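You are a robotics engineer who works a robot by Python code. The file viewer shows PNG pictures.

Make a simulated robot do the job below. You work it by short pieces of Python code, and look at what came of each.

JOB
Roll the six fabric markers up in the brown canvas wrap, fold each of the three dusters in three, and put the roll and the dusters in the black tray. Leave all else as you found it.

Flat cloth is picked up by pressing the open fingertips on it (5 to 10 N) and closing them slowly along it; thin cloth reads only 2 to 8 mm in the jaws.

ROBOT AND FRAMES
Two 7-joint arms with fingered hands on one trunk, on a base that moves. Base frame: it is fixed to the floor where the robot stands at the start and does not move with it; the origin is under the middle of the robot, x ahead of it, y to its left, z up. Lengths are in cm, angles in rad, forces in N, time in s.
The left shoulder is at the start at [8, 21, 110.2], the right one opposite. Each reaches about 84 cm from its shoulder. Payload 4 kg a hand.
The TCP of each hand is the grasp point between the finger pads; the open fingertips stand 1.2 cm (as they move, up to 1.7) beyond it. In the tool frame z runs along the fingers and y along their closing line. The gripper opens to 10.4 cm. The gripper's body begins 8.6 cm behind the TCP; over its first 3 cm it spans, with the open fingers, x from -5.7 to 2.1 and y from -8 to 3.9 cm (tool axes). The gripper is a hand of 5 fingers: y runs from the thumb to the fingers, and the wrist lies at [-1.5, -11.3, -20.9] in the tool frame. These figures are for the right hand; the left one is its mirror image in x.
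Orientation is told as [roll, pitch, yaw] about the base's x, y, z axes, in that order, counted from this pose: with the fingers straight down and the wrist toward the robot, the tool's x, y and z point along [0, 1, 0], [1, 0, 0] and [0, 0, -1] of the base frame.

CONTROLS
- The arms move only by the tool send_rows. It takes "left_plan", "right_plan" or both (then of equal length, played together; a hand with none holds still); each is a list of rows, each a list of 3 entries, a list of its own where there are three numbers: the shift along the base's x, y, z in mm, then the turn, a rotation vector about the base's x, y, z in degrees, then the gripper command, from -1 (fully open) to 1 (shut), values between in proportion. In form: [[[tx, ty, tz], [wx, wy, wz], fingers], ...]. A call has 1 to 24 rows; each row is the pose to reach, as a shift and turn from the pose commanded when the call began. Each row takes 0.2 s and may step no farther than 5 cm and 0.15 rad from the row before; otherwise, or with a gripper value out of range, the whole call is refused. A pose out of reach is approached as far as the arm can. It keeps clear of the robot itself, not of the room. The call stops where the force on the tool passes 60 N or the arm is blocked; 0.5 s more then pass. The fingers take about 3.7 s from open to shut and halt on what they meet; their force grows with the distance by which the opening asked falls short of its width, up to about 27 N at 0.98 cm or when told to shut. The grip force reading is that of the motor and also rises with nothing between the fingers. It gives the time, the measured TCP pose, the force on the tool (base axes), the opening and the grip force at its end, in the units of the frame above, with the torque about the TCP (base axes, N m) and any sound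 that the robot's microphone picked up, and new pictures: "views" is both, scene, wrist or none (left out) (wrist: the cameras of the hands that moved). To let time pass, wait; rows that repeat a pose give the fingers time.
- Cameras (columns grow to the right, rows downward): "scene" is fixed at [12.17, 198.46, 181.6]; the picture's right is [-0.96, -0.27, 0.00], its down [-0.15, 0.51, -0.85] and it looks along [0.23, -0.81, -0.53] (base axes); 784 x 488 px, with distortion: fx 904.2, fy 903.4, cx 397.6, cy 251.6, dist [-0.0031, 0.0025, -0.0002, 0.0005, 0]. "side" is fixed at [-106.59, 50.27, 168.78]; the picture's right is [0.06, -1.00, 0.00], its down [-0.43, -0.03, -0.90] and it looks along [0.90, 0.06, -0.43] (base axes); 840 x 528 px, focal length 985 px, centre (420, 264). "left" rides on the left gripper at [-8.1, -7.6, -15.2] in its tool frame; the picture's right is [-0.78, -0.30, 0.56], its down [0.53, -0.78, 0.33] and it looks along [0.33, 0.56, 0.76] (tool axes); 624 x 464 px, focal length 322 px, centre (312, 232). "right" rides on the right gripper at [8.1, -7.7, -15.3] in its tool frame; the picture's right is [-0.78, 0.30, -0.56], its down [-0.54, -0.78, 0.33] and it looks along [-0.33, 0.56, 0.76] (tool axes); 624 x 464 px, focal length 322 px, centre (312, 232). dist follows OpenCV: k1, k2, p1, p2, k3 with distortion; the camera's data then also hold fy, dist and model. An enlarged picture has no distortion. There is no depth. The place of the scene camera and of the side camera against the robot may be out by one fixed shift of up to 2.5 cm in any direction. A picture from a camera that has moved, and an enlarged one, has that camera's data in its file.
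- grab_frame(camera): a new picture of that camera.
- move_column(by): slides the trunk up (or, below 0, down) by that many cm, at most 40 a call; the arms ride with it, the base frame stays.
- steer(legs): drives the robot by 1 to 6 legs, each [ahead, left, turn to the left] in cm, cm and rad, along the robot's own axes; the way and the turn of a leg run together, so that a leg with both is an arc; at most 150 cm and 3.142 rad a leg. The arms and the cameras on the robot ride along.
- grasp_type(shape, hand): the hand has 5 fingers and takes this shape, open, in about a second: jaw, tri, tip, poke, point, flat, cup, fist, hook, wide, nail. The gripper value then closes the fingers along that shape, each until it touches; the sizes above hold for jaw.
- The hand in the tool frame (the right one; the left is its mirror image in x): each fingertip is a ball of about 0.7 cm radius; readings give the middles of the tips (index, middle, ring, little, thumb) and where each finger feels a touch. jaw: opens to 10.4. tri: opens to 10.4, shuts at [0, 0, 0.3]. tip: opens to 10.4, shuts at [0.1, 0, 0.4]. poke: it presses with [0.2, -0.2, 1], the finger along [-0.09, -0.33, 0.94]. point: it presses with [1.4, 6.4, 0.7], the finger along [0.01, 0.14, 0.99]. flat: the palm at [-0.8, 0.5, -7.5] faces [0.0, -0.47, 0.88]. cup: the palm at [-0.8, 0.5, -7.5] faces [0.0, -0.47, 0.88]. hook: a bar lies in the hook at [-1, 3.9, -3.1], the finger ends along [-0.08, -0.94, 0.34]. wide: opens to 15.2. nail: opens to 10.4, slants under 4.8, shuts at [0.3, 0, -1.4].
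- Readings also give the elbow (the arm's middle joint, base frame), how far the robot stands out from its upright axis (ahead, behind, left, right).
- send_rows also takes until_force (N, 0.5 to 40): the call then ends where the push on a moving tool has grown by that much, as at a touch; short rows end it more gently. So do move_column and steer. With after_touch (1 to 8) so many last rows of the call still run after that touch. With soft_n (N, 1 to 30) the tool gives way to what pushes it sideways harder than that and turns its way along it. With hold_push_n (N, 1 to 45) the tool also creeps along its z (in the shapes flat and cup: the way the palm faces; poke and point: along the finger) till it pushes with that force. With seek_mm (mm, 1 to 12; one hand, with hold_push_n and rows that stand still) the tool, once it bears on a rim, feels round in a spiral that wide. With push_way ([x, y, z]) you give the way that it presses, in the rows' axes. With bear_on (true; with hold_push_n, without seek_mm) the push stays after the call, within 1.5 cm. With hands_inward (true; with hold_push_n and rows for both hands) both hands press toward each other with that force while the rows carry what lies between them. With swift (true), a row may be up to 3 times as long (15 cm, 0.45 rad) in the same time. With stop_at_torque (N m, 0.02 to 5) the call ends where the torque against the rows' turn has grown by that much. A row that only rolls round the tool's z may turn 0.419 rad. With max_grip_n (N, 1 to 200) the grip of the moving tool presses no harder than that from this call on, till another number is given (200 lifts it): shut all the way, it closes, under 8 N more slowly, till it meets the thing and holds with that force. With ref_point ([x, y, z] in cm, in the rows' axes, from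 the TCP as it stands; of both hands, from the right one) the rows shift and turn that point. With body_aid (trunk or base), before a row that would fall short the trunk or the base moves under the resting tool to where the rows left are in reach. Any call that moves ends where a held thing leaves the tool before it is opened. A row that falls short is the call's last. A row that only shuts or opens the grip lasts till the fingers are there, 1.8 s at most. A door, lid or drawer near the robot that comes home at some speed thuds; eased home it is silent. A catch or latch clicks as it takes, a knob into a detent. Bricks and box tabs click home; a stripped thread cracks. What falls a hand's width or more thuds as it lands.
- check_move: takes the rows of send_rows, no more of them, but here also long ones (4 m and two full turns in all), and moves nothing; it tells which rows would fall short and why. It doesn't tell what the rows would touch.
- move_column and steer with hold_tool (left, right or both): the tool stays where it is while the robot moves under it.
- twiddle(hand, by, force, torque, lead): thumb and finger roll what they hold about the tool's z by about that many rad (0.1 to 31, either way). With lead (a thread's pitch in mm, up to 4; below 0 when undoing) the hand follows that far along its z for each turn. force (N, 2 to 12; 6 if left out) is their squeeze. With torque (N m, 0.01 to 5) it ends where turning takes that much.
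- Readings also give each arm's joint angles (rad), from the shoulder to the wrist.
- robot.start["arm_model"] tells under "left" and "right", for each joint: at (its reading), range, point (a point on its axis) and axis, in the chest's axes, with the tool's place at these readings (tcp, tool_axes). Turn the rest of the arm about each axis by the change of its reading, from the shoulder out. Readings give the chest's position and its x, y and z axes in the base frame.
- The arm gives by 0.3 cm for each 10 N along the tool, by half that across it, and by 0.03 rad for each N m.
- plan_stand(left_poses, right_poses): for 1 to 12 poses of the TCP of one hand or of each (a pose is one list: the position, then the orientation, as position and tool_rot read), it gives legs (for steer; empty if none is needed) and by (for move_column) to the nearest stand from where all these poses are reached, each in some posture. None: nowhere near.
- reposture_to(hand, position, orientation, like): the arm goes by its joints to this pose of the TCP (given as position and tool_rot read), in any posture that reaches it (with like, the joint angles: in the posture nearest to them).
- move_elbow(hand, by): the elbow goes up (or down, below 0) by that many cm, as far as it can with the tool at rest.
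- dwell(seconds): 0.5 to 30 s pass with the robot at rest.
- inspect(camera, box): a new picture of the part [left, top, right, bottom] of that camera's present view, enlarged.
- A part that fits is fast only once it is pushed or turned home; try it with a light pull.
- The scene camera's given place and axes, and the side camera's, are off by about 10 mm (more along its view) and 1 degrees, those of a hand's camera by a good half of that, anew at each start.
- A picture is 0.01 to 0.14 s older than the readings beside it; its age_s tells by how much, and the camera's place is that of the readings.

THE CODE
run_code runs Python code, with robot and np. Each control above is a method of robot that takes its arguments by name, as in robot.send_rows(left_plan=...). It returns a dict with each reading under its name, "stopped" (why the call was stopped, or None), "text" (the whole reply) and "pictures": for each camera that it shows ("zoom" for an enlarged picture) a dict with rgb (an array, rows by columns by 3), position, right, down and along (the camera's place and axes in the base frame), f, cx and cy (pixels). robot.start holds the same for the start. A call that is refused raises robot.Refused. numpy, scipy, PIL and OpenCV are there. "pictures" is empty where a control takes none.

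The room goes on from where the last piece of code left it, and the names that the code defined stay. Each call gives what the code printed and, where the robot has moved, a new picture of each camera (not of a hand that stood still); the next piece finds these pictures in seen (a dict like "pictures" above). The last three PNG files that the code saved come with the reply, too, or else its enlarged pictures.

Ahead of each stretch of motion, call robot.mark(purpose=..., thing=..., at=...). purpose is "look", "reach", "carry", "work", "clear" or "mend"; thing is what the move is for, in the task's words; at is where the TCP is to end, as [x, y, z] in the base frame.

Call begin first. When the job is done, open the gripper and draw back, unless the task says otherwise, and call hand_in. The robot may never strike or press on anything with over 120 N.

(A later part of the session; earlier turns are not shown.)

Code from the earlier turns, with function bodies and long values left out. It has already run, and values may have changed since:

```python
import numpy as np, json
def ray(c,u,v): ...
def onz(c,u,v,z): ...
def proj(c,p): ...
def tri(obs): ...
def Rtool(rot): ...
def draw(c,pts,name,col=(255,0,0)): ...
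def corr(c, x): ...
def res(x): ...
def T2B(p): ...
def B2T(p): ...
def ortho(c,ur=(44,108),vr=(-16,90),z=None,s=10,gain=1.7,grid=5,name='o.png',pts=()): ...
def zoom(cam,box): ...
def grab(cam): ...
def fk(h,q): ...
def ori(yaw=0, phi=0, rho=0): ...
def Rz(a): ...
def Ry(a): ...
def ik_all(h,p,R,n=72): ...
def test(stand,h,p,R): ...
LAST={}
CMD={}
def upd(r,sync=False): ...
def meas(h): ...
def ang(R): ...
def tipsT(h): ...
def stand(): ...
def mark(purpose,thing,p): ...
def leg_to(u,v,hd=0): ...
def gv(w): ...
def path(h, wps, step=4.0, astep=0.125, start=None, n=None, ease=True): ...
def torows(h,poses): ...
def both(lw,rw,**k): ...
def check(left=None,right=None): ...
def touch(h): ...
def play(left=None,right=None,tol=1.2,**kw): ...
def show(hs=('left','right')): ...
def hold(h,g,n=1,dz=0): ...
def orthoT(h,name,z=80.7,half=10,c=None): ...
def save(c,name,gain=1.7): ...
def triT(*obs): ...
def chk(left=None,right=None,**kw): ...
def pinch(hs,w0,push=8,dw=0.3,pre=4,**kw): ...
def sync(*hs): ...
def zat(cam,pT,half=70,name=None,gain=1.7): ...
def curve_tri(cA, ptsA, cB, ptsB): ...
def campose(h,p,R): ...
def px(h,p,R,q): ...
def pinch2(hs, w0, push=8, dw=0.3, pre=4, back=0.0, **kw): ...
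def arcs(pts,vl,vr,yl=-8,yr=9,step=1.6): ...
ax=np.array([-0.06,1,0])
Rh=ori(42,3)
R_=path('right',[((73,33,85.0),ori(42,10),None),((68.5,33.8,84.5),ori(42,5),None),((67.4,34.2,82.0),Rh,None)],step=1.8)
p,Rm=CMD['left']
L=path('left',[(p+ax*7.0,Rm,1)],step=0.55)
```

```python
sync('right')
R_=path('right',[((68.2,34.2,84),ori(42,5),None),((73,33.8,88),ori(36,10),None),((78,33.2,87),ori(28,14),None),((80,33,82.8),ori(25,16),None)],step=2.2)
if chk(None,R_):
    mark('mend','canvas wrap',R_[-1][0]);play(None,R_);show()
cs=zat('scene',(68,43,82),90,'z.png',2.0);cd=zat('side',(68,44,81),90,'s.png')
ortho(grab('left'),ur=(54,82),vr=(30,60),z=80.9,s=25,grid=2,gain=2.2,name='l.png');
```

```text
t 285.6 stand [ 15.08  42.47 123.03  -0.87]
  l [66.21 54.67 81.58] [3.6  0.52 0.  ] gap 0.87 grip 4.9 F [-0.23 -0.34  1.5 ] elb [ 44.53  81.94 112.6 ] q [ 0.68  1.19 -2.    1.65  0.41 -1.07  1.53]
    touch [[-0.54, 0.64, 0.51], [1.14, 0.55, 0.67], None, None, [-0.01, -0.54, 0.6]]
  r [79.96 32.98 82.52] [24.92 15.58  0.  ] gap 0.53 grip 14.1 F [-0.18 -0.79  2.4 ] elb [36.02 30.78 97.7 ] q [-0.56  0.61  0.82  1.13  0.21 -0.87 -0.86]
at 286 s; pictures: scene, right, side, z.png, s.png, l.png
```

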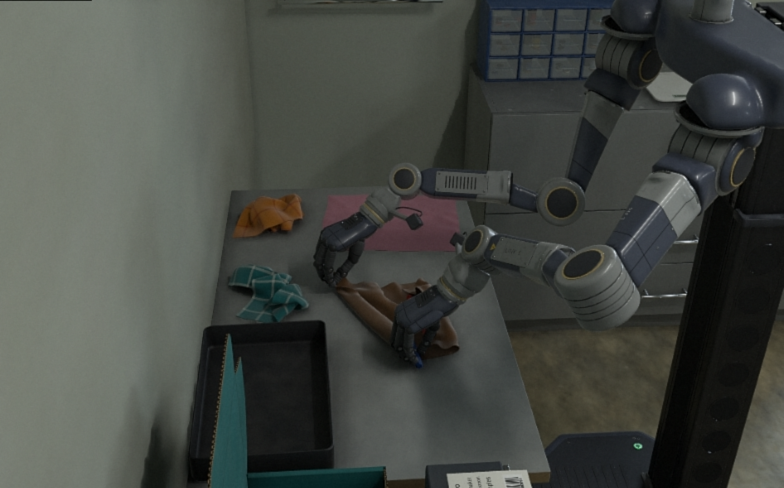

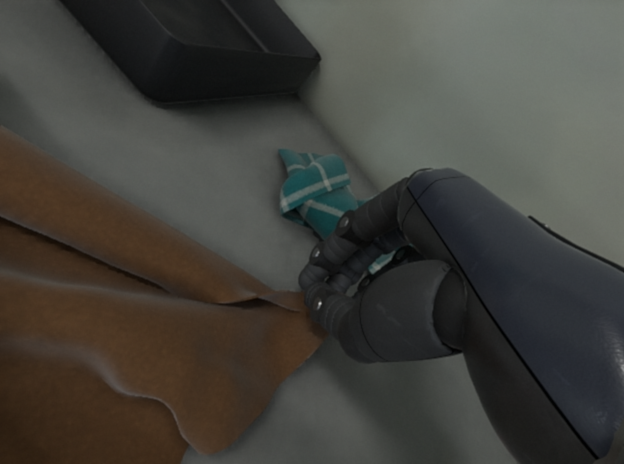

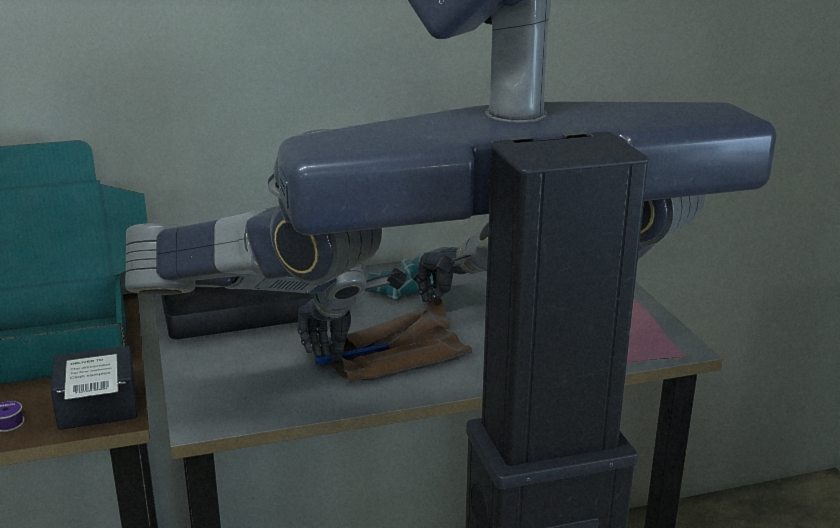

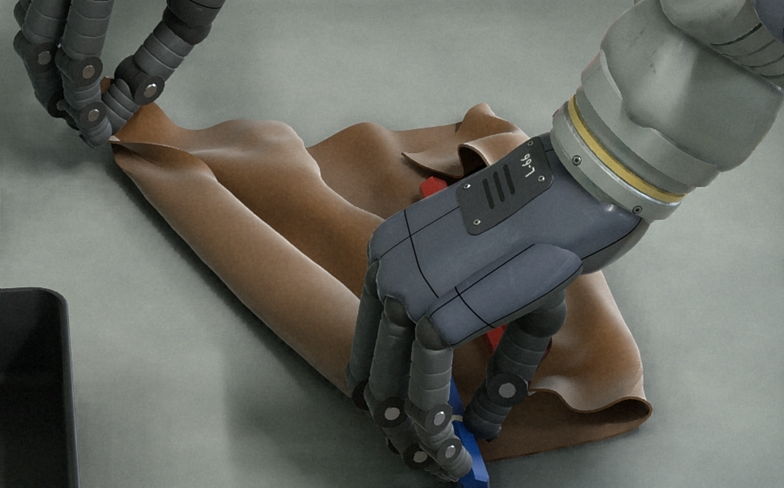

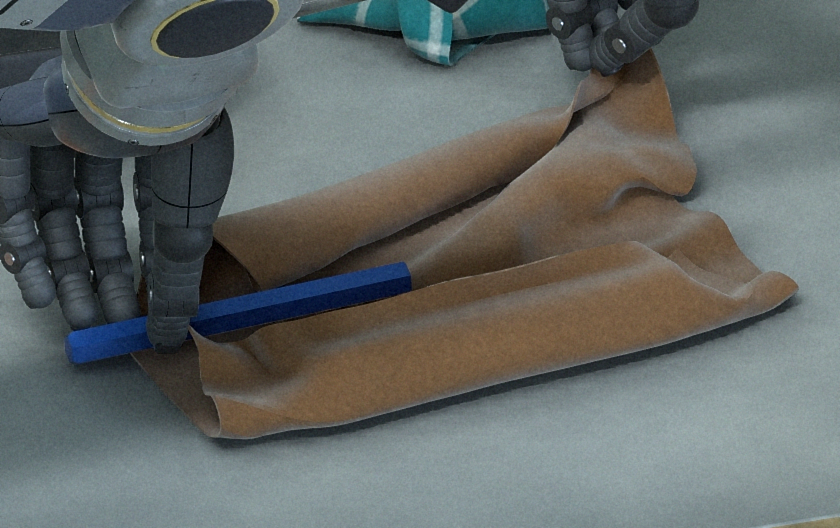

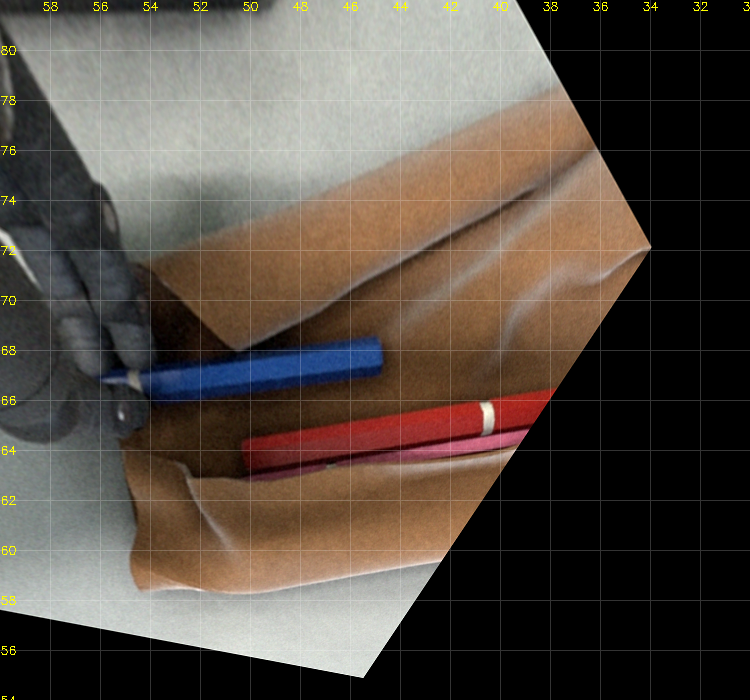

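```python
p,Rm=CMD['left'];Rn=ori(5,0.5)
L=path('left',[(p+[0,-0.6,0.6],Rm,1),((66.0,51,82.65),Rn,1),((65.8,46.4,82.65),Rn,1)],step=0.8)
if chk(L):
    mark('mend','blue marker',L[-1][0]);play(L);show(['left'])
cs=zat('scene',(66,43,82),70,'z.png',2.0)
ortho(grab('left'),ur=(54,82),vr=(30,60),z=81.5,s=25,grid=2,gain=2.2,name='l.png');
```

```text
!! left off by 3.11 0.001
  > ['stopped in row 8 (left hand): the held thing left the tool; the commanded pose is now the measured one']
t 287.3 stand [ 15.08  42.47 123.07  -0.87]
  l [65.9  49.5  82.68] [ 5.04  0.57 -0.  ] gap 0.12 grip 0.0 F [ 1.76  1.92 -1.  ] elb [ 47.15  78.01 112.01] q [ 0.51  1.17 -1.93  1.62  0.43 -1.2   1.6 ]
at 287 s; pictures: scene, left, side, z.png, l.png
```

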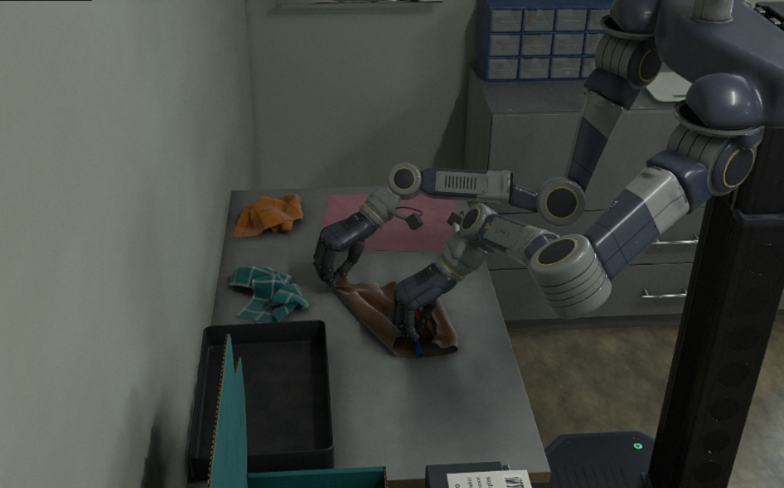

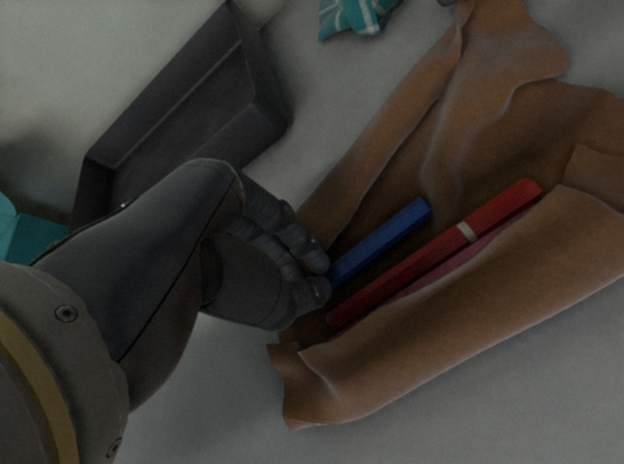

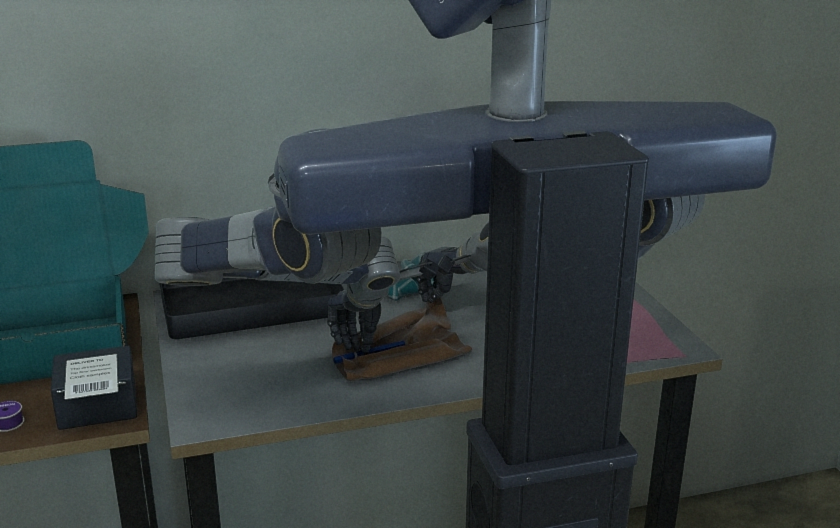

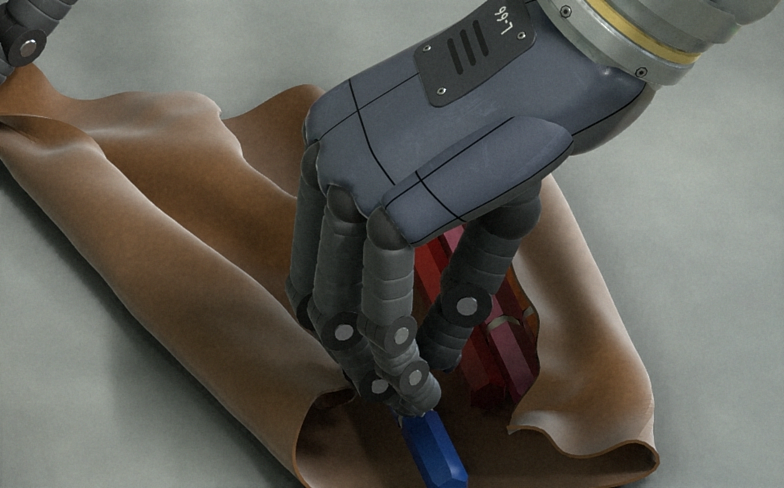

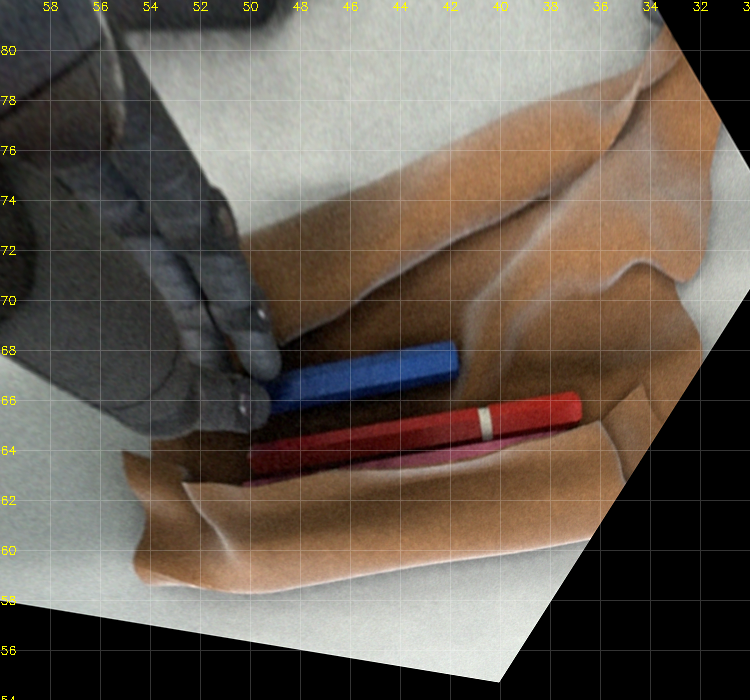

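```python
sync()
Rm=ori(10,0.7)
pg=np.array([67.85,45.6,81.35])
L1=path('left',[((66.6,48,83.6),ori(7,0.7),gv(1.5)),(pg+[0,0,1.9],Rm,gv(1.9))],step=1.2,n=7)
pe=pg+[0.0,-5.0,1.1]
for yw in (45,55,65):
    R_=path('right',[((79.3,32.5,82.8),ori(yw,14),None)],n=7)
    test_=L1+path('left',[(pg,Rm,None),(pe,Rm,None)],start=L1[-1],step=1.5)
    print(yw,chk(test_,R_))
```

```text
45 True
55 True
65 True
at 287 s; pictures: scene, side
```

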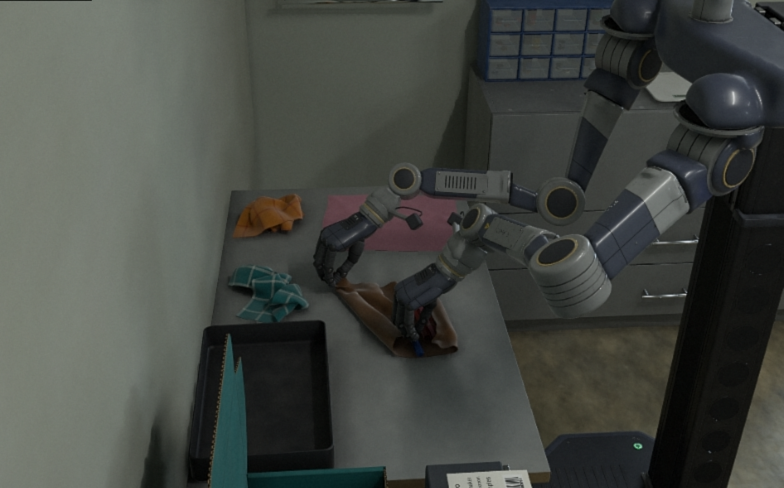

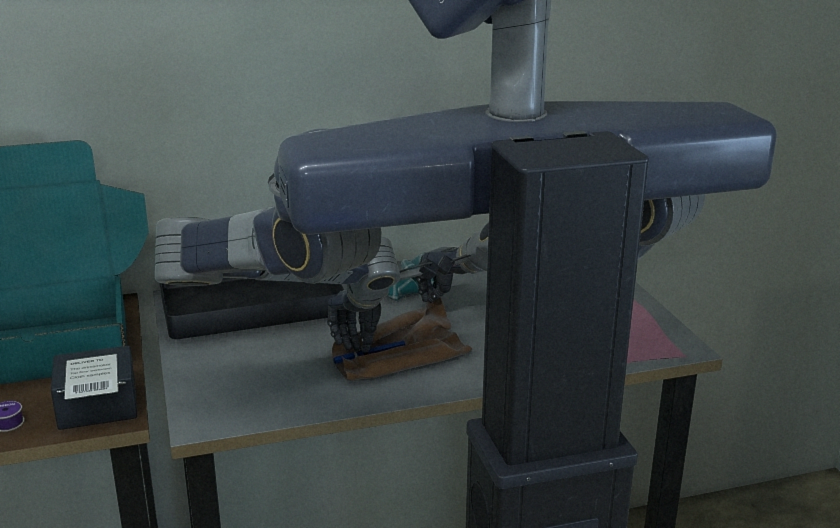

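```python
R_=path('right',[((80,32.3,82.8),ori(60,14),None)],n=7)
print(campose('left',pe,Rm)[0],campose('right',R_[-1][0],R_[-1][1])[0])
if chk(L1,R_):
    mark('mend','blue marker',pg);play(L1,R_);show();print(tipsT('left'))
cs=zat('scene',(66,45,82),45,'z.png',2.2)
ortho(grab('left'),ur=(56,78),vr=(32,58),z=80.85,s=30,grid=1,gain=2.2,name='l.png',pts=tipsT('left')[[0,1,4]]);
```

```text
[61.54 31.26 97.61] [67.43 26.73 95.75]
t 289.2 stand [ 15.08  42.47 123.07  -0.87]
  l [67.89 45.58 83.27] [9.62 0.8  0.23] gap 1.82 grip 0.1 F [-1.34  1.87  0.4 ] elb [ 49.12  73.47 111.2 ] q [ 0.33  1.15 -1.82  1.48  0.47 -1.29  1.64]
  r [80.   32.25 82.74] [59.93 14.21  0.17] gap 0.53 grip 14.1 F [-0.95  1.19  0.6 ] elb [ 44.12  25.83 102.3 ] q [-0.17  0.86  0.66  0.7   0.41 -1.28 -1.49]
[[69.64 45.2  82.89]
 [69.3  46.97 82.86]
 [69.06 48.55 83.34]
 [69.04 50.08 84.49]
 [66.22 45.4  82.98]]
at 289 s; pictures: scene, right, left, side, z.png, l.png
```

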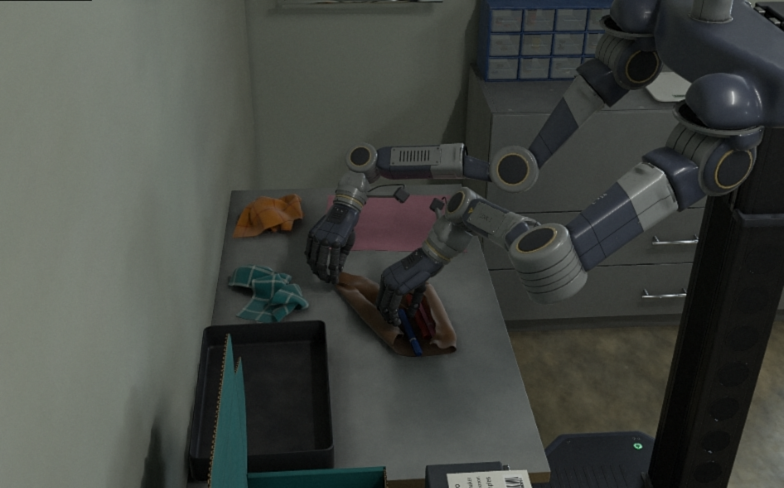

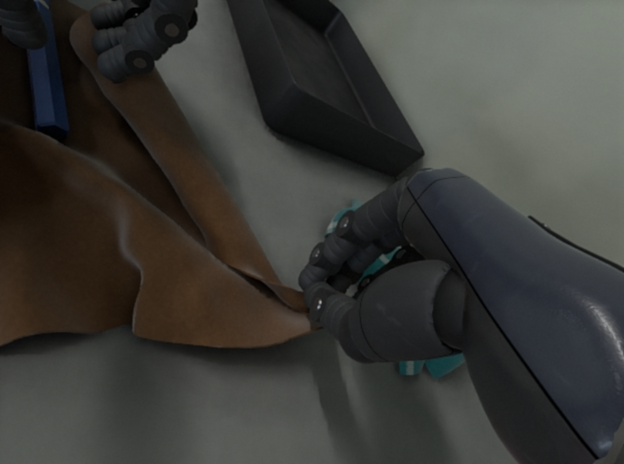

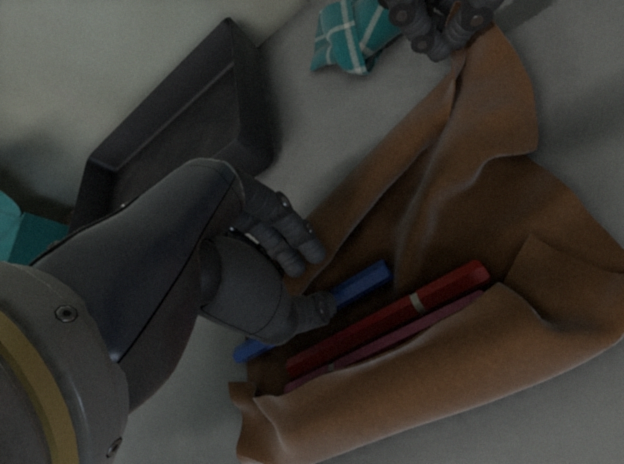

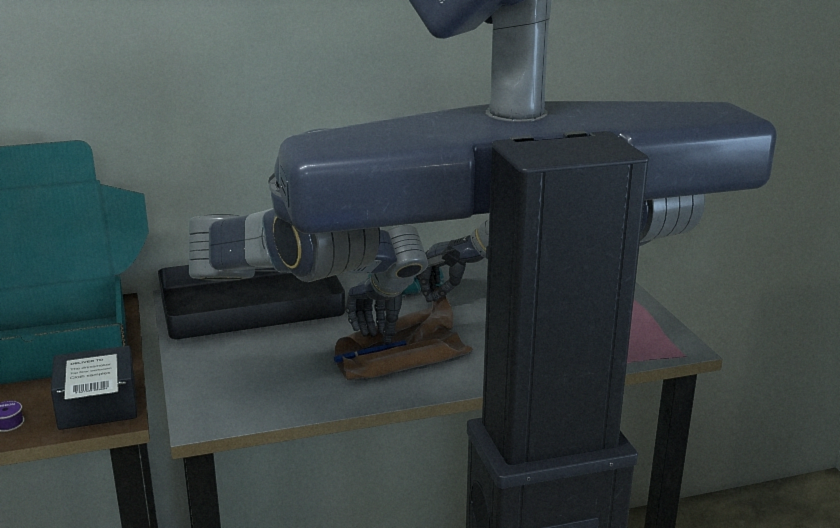

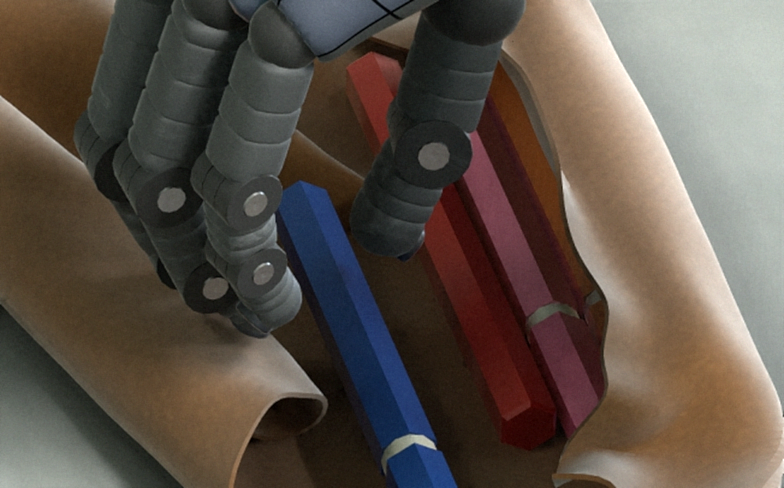

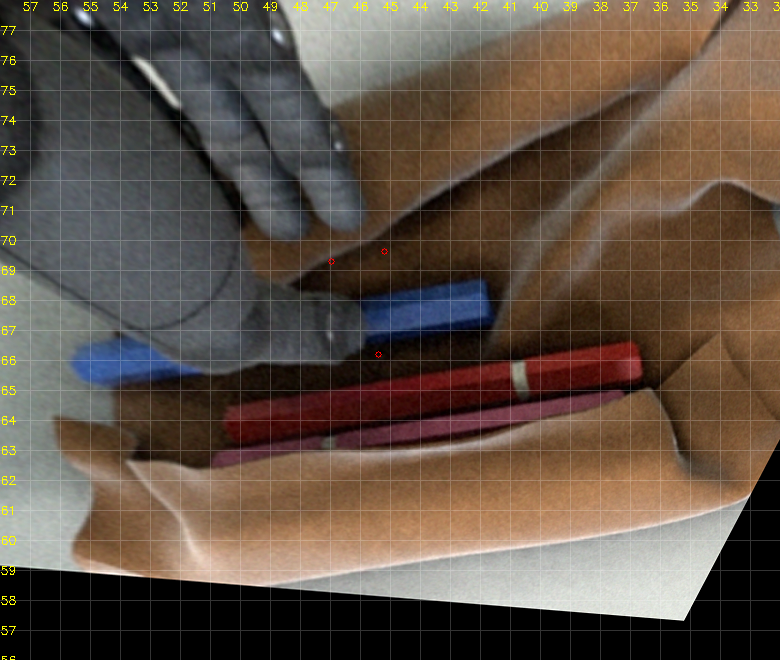

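```python
pg=np.array([67.8,44.4,81.17])
L=path('left',[(pg+[0,0,1.5],Rm,gv(1.9)),(pg,Rm,gv(1.9))],step=0.7)
L+=[(pg,Rm,gv(w)) for w in (1.5,1.1)]+[(pg,Rm,1)]
play(L,max_grip_n=6);print(LAST['left_finger_gap'],touch('left'))
if LAST['left_finger_gap']>1.0:
    CMD['left']=(pg,Rm)
    L=path('left',[(pg+[0,-0.3,0.8],Rm,1),(pg+[0.2,-2.5,1.25],Rm,1),(pg+[0.2,-5.05,1.25],Rm,1)],step=0.9)
    play(L)
show(['left'])
cs=zat('scene',(66,44,82),55,'z.png',2.2)
ortho(grab('left'),ur=(56,78),vr=(32,58),z=80.85,s=30,grid=1,gain=2.2,name='l.png',pts=tipsT('left')[[0,1,4]]);
```

```text
> ['left_mean force: [-0.35, 1.88, 2.57]', 'right_mean force: [-1.4, 0.83, 0.63]']
1.15 [[-0.6, 0.9, 0.62], [0.95, 0.66, 0.63], [2.76, 0.43, 0.33], None, [-0.01, -0.68, 0.61]]
t 294.6 stand [ 15.08  42.47 123.01  -0.87]
  l [67.92 39.38 82.38] [10.14  0.8   0.23] gap 1.03 grip 5.1 F [ 0.36  1.89 -0.9 ] elb [ 50.55  67.42 110.6 ] q [ 0.1   1.13 -1.75  1.31  0.49 -1.32  1.68]
    touch [[-0.65, 0.69, 0.66], [1.05, 0.6, 0.56], None, None, [0.0, -0.39, 0.52]]
at 295 s; pictures: scene, left, side, z.png, l.png
```

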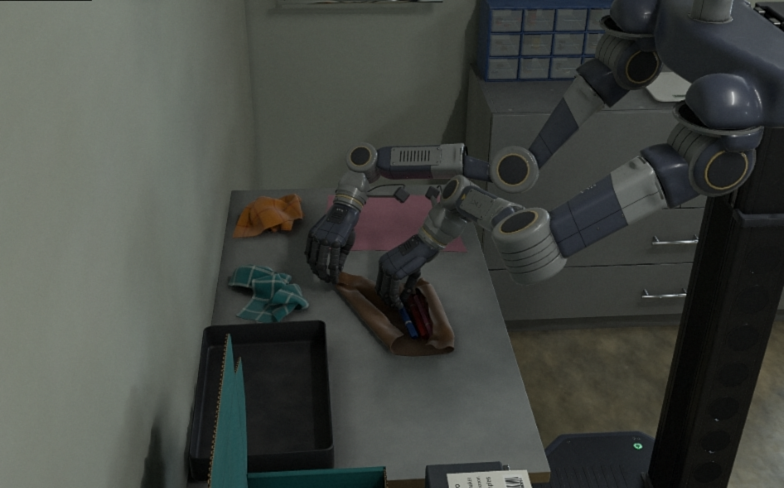

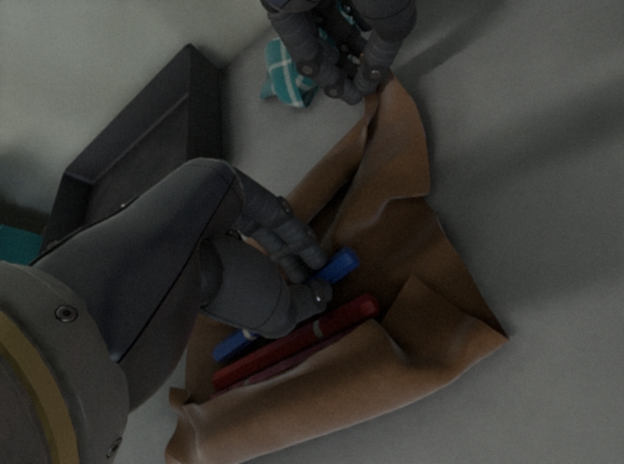

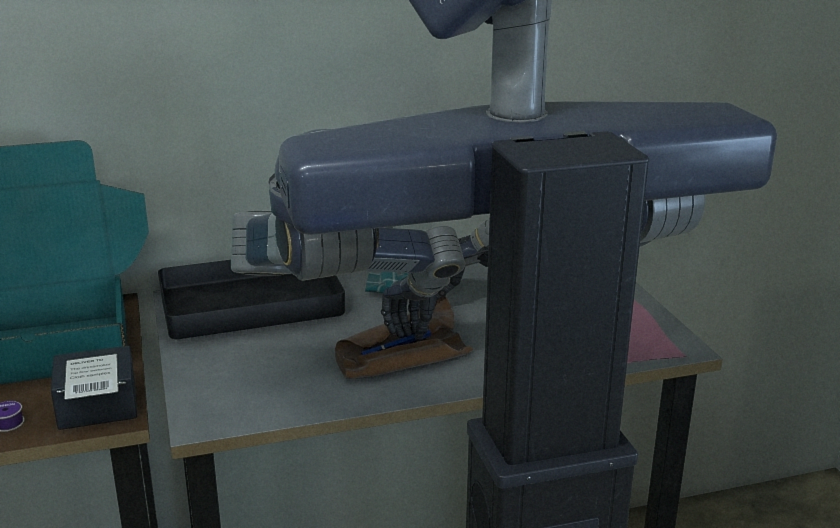

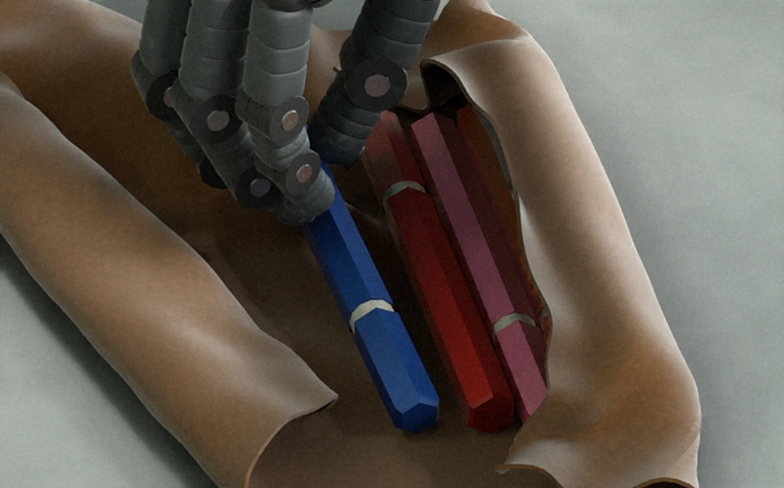

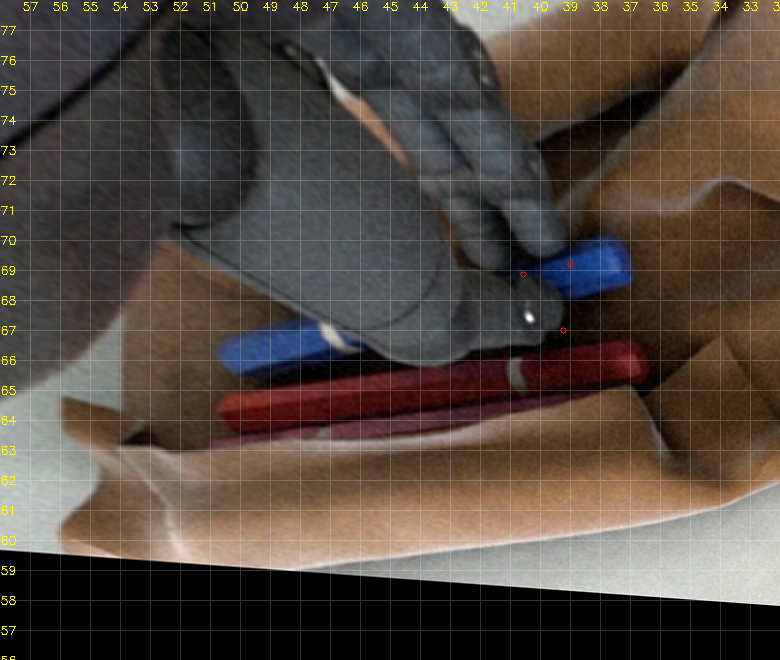

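```python
p,Rm=CMD['left'];R2=ori(8,0.7)
L=[(p+[-0.3,0,0],ori(9,0.7),1),(p+[-0.6,0,-0.1],R2,1),(p+[-0.6,0,-0.1],R2,gv(1.3)),(p+[-0.6,0,0.0],R2,gv(1.9))]
play(L)
L=path('left',[(CMD['left'][0]+[0,0.3,2.2],R2,gv(2.4)),((69.5,48,86.5),ori(-6,3),gv(3.5)),((70.5,51.5,86.5),ori(-15,4),gv(4))],step=2.5)
R_=path('right',[((79.5,33.3,82.8),ori(25,15),None)],n=len(L))
if chk(L,R_):
    mark('mend','canvas wrap',L[-1][0]);play(L,R_);show()
cs=zat('scene',(69,46,82),70,'z.png',2.2);cl=grab('left');cd=zat('side',(69,47,81),70,'s.png')
ortho(cl,ur=(56,82),vr=(32,60),z=81.5,s=28,grid=2,gain=2.2,name='l.png',pts=tipsT('left')[[0,1,4]]);
```

```text
t 298.3 stand [ 15.08  42.47 123.1   -0.87]
  l [70.45 51.57 86.46] [-15.19   4.18   0.23] gap 4.07 grip 0.0 F [-0.56  0.52 -1.3 ] elb [ 45.83  82.   116.2 ] q [ 0.65  1.31 -1.93  1.6   0.58 -0.81  1.18]
  r [79.5  33.32 82.82] [25.03 15.01 -0.17] gap 0.53 grip 13.6 F [ 0.01 -0.85  1.4 ] elb [35.58 30.73 97.6 ] q [-0.57  0.6   0.8   1.16  0.19 -0.88 -0.82]
at 298 s; pictures: scene, right, left, side, z.png, s.png, l.png
```

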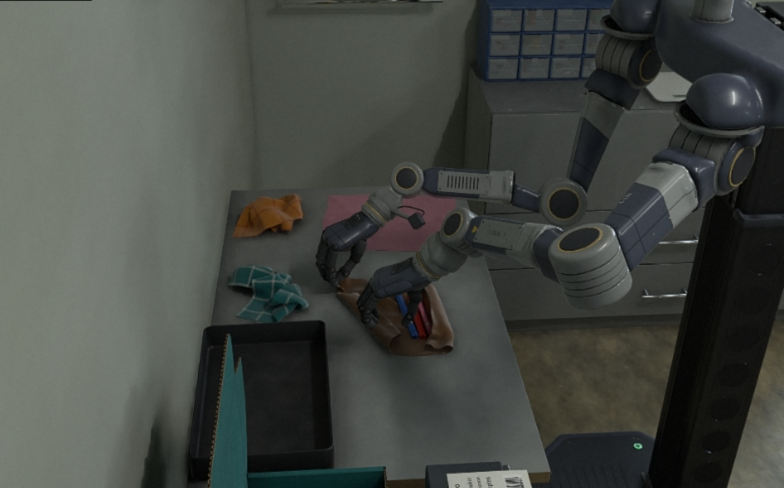

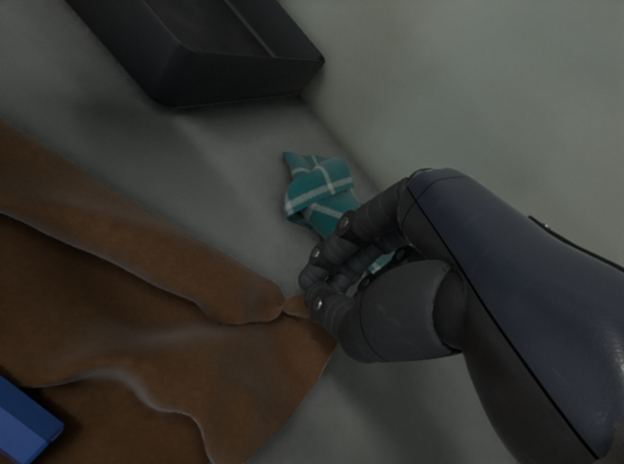

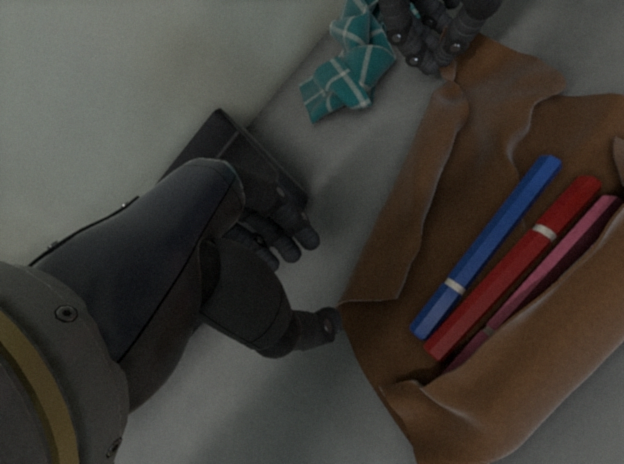

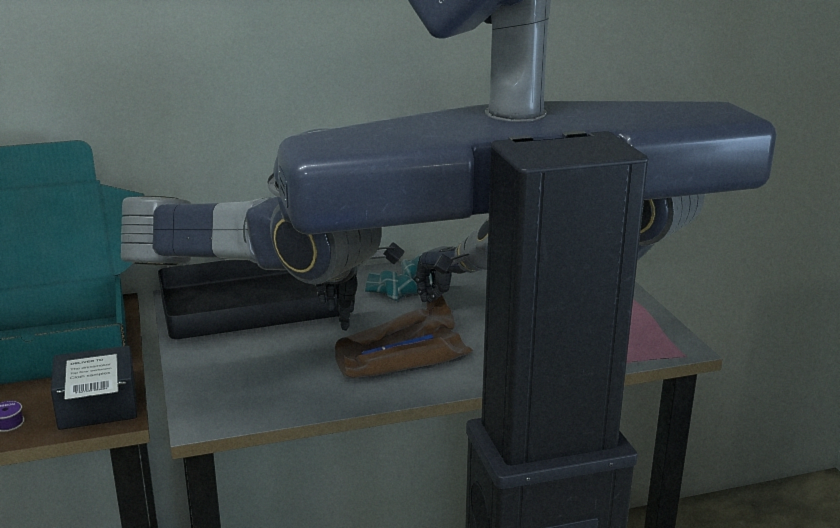

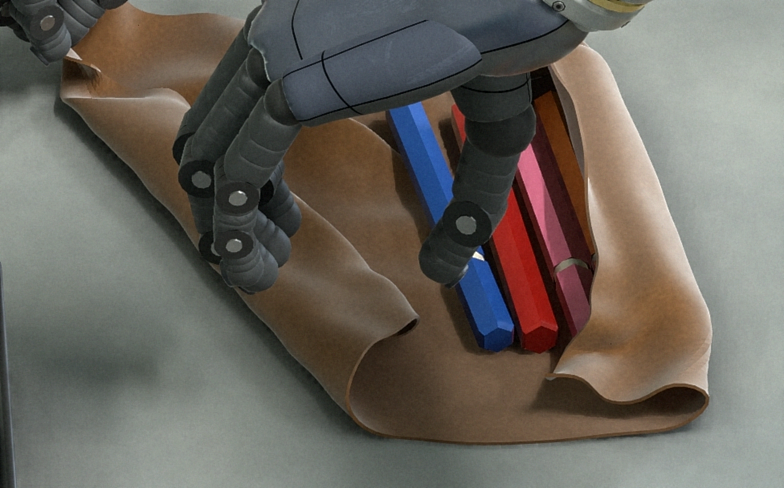

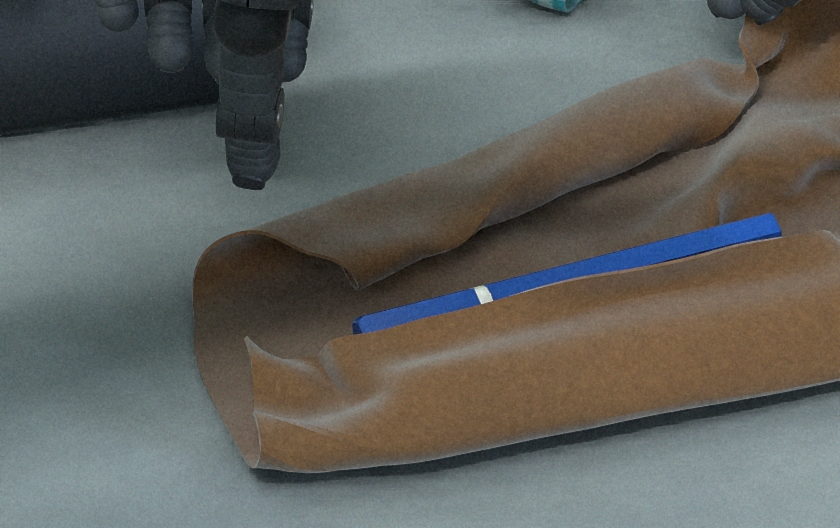

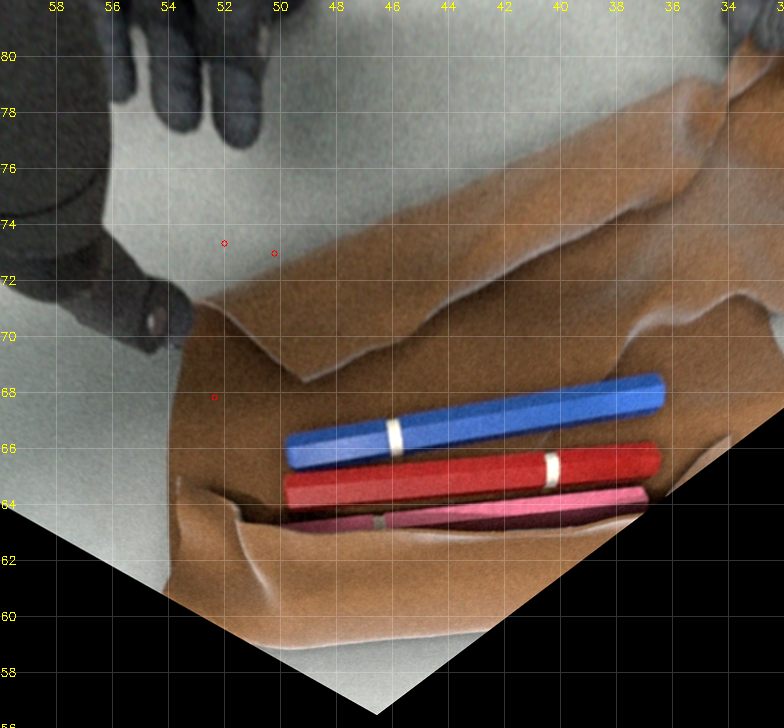

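```python
def tcp_for_thumb(h,pt,R,w):
    return np.array(pt,float)-R@np.array([0,-(w/2+0.8),0.32])
Rs=ori(-10,2.5)
wp=[(tcp_for_thumb('left',(68.2,51.5,83.6),Rs,4.8),Rs,gv(4.8)),(tcp_for_thumb('left',(68.2,51.5,81.35),Rs,4.8),Rs,gv(4.8))]
L=path('left',wp,step=1.3)
wp=[(tcp_for_thumb('left',pt,Rs,w),Rs,gv(w)) for pt,w in [((69.3,50.7,81.3),4.6),((71,50.2,81.3),4.0),((74.2,50.5,81.3),2.6)]]
L+=path('left',wp,start=L[-1],step=0.5)
print(len(L),L[-1][0])
if chk(L):
    mark('mend','canvas wrap',L[-1][0]);play(L);show()
cs=zat('scene',(72,46,82),70,'z.png',2.2);cl=zat('left',(75,49,82),130,'l.png',2.4);cd=zat('side',(72,47,81),70,'s.png')
```

```text
17 [76.25 50.14 81.71]
t 302.1 stand [ 15.08  42.47 123.01  -0.87]
  l [76.2  50.13 81.74] [-10.2    2.52   0.17] gap 2.53 grip 0.1 F [-0.14  0.79 -1.2 ] elb [ 48.6   76.74 113.7 ] q [ 0.44  1.23 -1.9   1.24  0.65 -0.74  1.15]
  r [79.51 33.31 82.82] [25.03 15.01 -0.17] gap 0.53 grip 13.5 F [-0.09 -1.14  1.2 ] elb [35.58 30.73 97.5 ] q [-0.57  0.6   0.8   1.16  0.19 -0.89 -0.82]
at 302 s; pictures: scene, left, side, z.png, l.png, s.png
```

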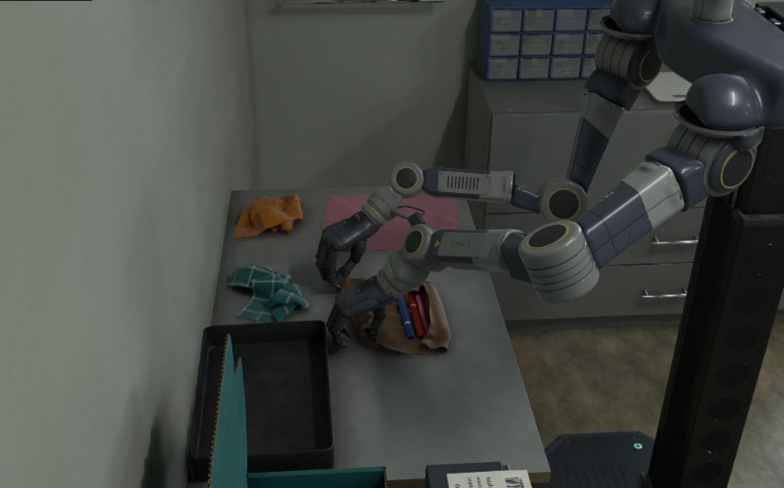

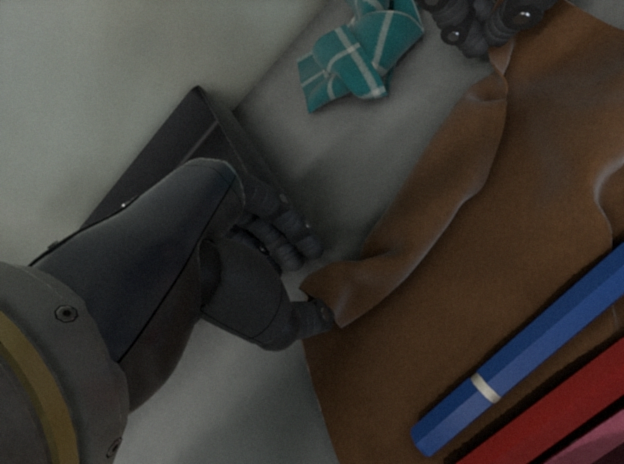

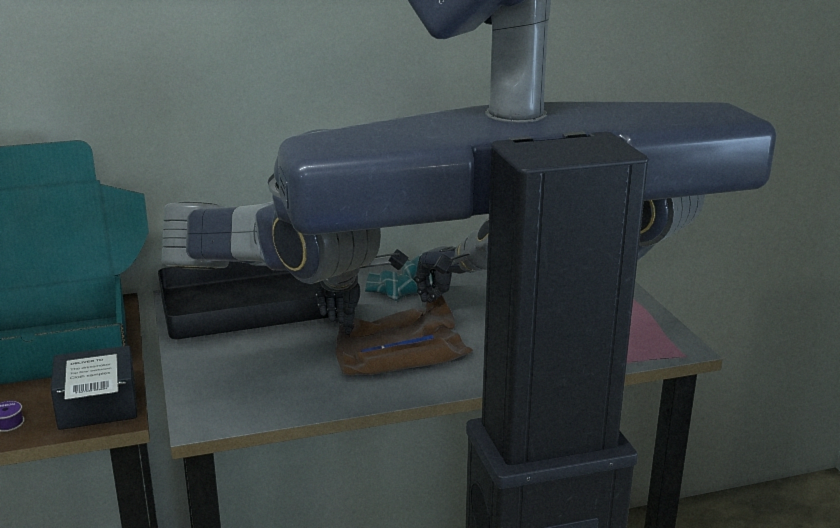

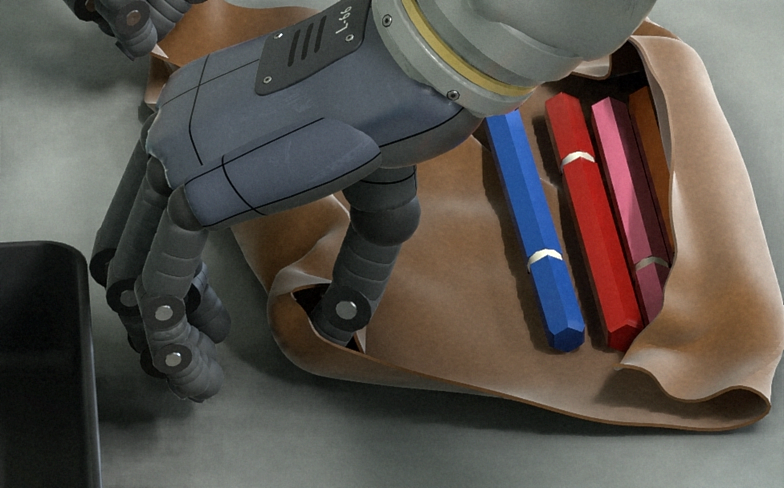

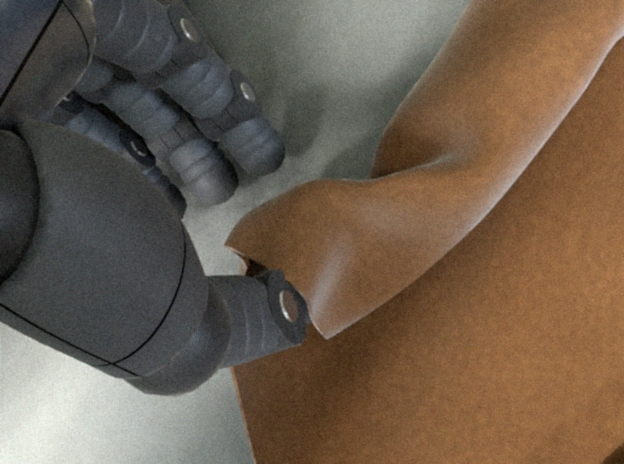

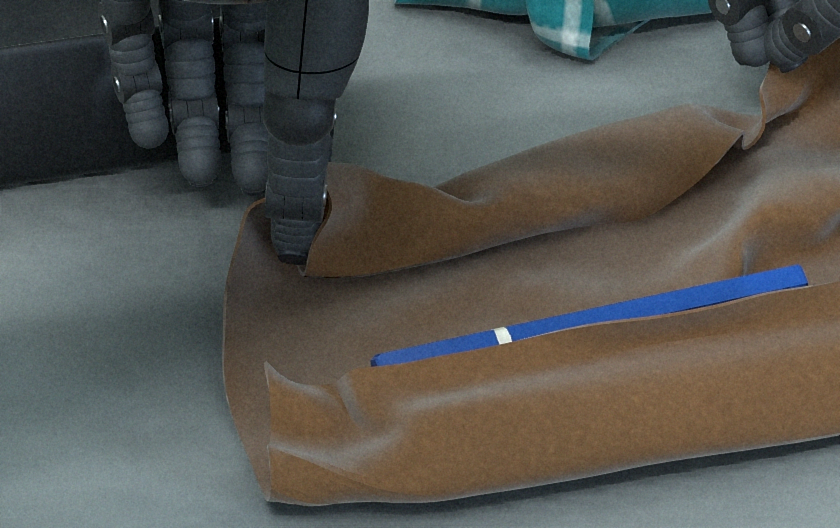

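```python
sync()
pl,Rl=CMD['left'];pr,Rr=CMD['right']
L,R_=both([(pl+[-1.6,0.9,0.3],Rl,gv(2.6)),(pl+[-3.5,1.8,3.2],Rl,gv(2.2)),((68,53,86.5),ori(-10,2),gv(1.0))],
          [(pr+[0.4,-0.2,-0.3],Rr,gv(2.0)),(pr+[2.0,-0.6,0.3],Rr,gv(2.4)),(pr+[1.5,-0.8,3.2],Rr,gv(2.2)),((70,33,86.5),ori(14,2),gv(1.0))],step=1.6)
print(len(L))
if chk(L,R_):
    mark('mend','canvas wrap',L[-1][0]);play(L,R_);show()
cs=zat('scene',(72,43,82),90,'z.png',2.2);cl=grab('left');cr=grab('right')
ortho(cl,ur=(56,86),vr=(28,60),z=80.6,s=24,grid=2,gain=2.2,name='l.png',pts=tipsT('left')[[0,1,4]]);
ortho(cr,ur=(56,86),vr=(26,58),z=80.6,s=24,grid=2,gain=2.2,name='r.png',pts=tipsT('right')[[0,1,4]]);
```

```text
12
t 305.2 stand [ 15.08  42.47 123.09  -0.87]
  l [67.99 52.96 86.49] [-10.09   2.12  -0.4 ] gap 1.31 grip 5.7 F [ 0.91  1.05 -1.3 ] elb [ 44.66  83.17 115.6 ] q [ 0.7   1.29 -1.93  1.69  0.56 -0.92  1.25]
  r [69.93 32.97 86.5 ] [14.09  2.18  0.11] gap 1.15 grip 0.1 F [ 1.57 -0.36  0.1 ] elb [30.5 31.4 95.9] q [-0.83  0.48  0.83  1.58 -0.15 -1.24 -0.33]
at 305 s; pictures: scene, right, left, side, z.png, l.png, r.png
```

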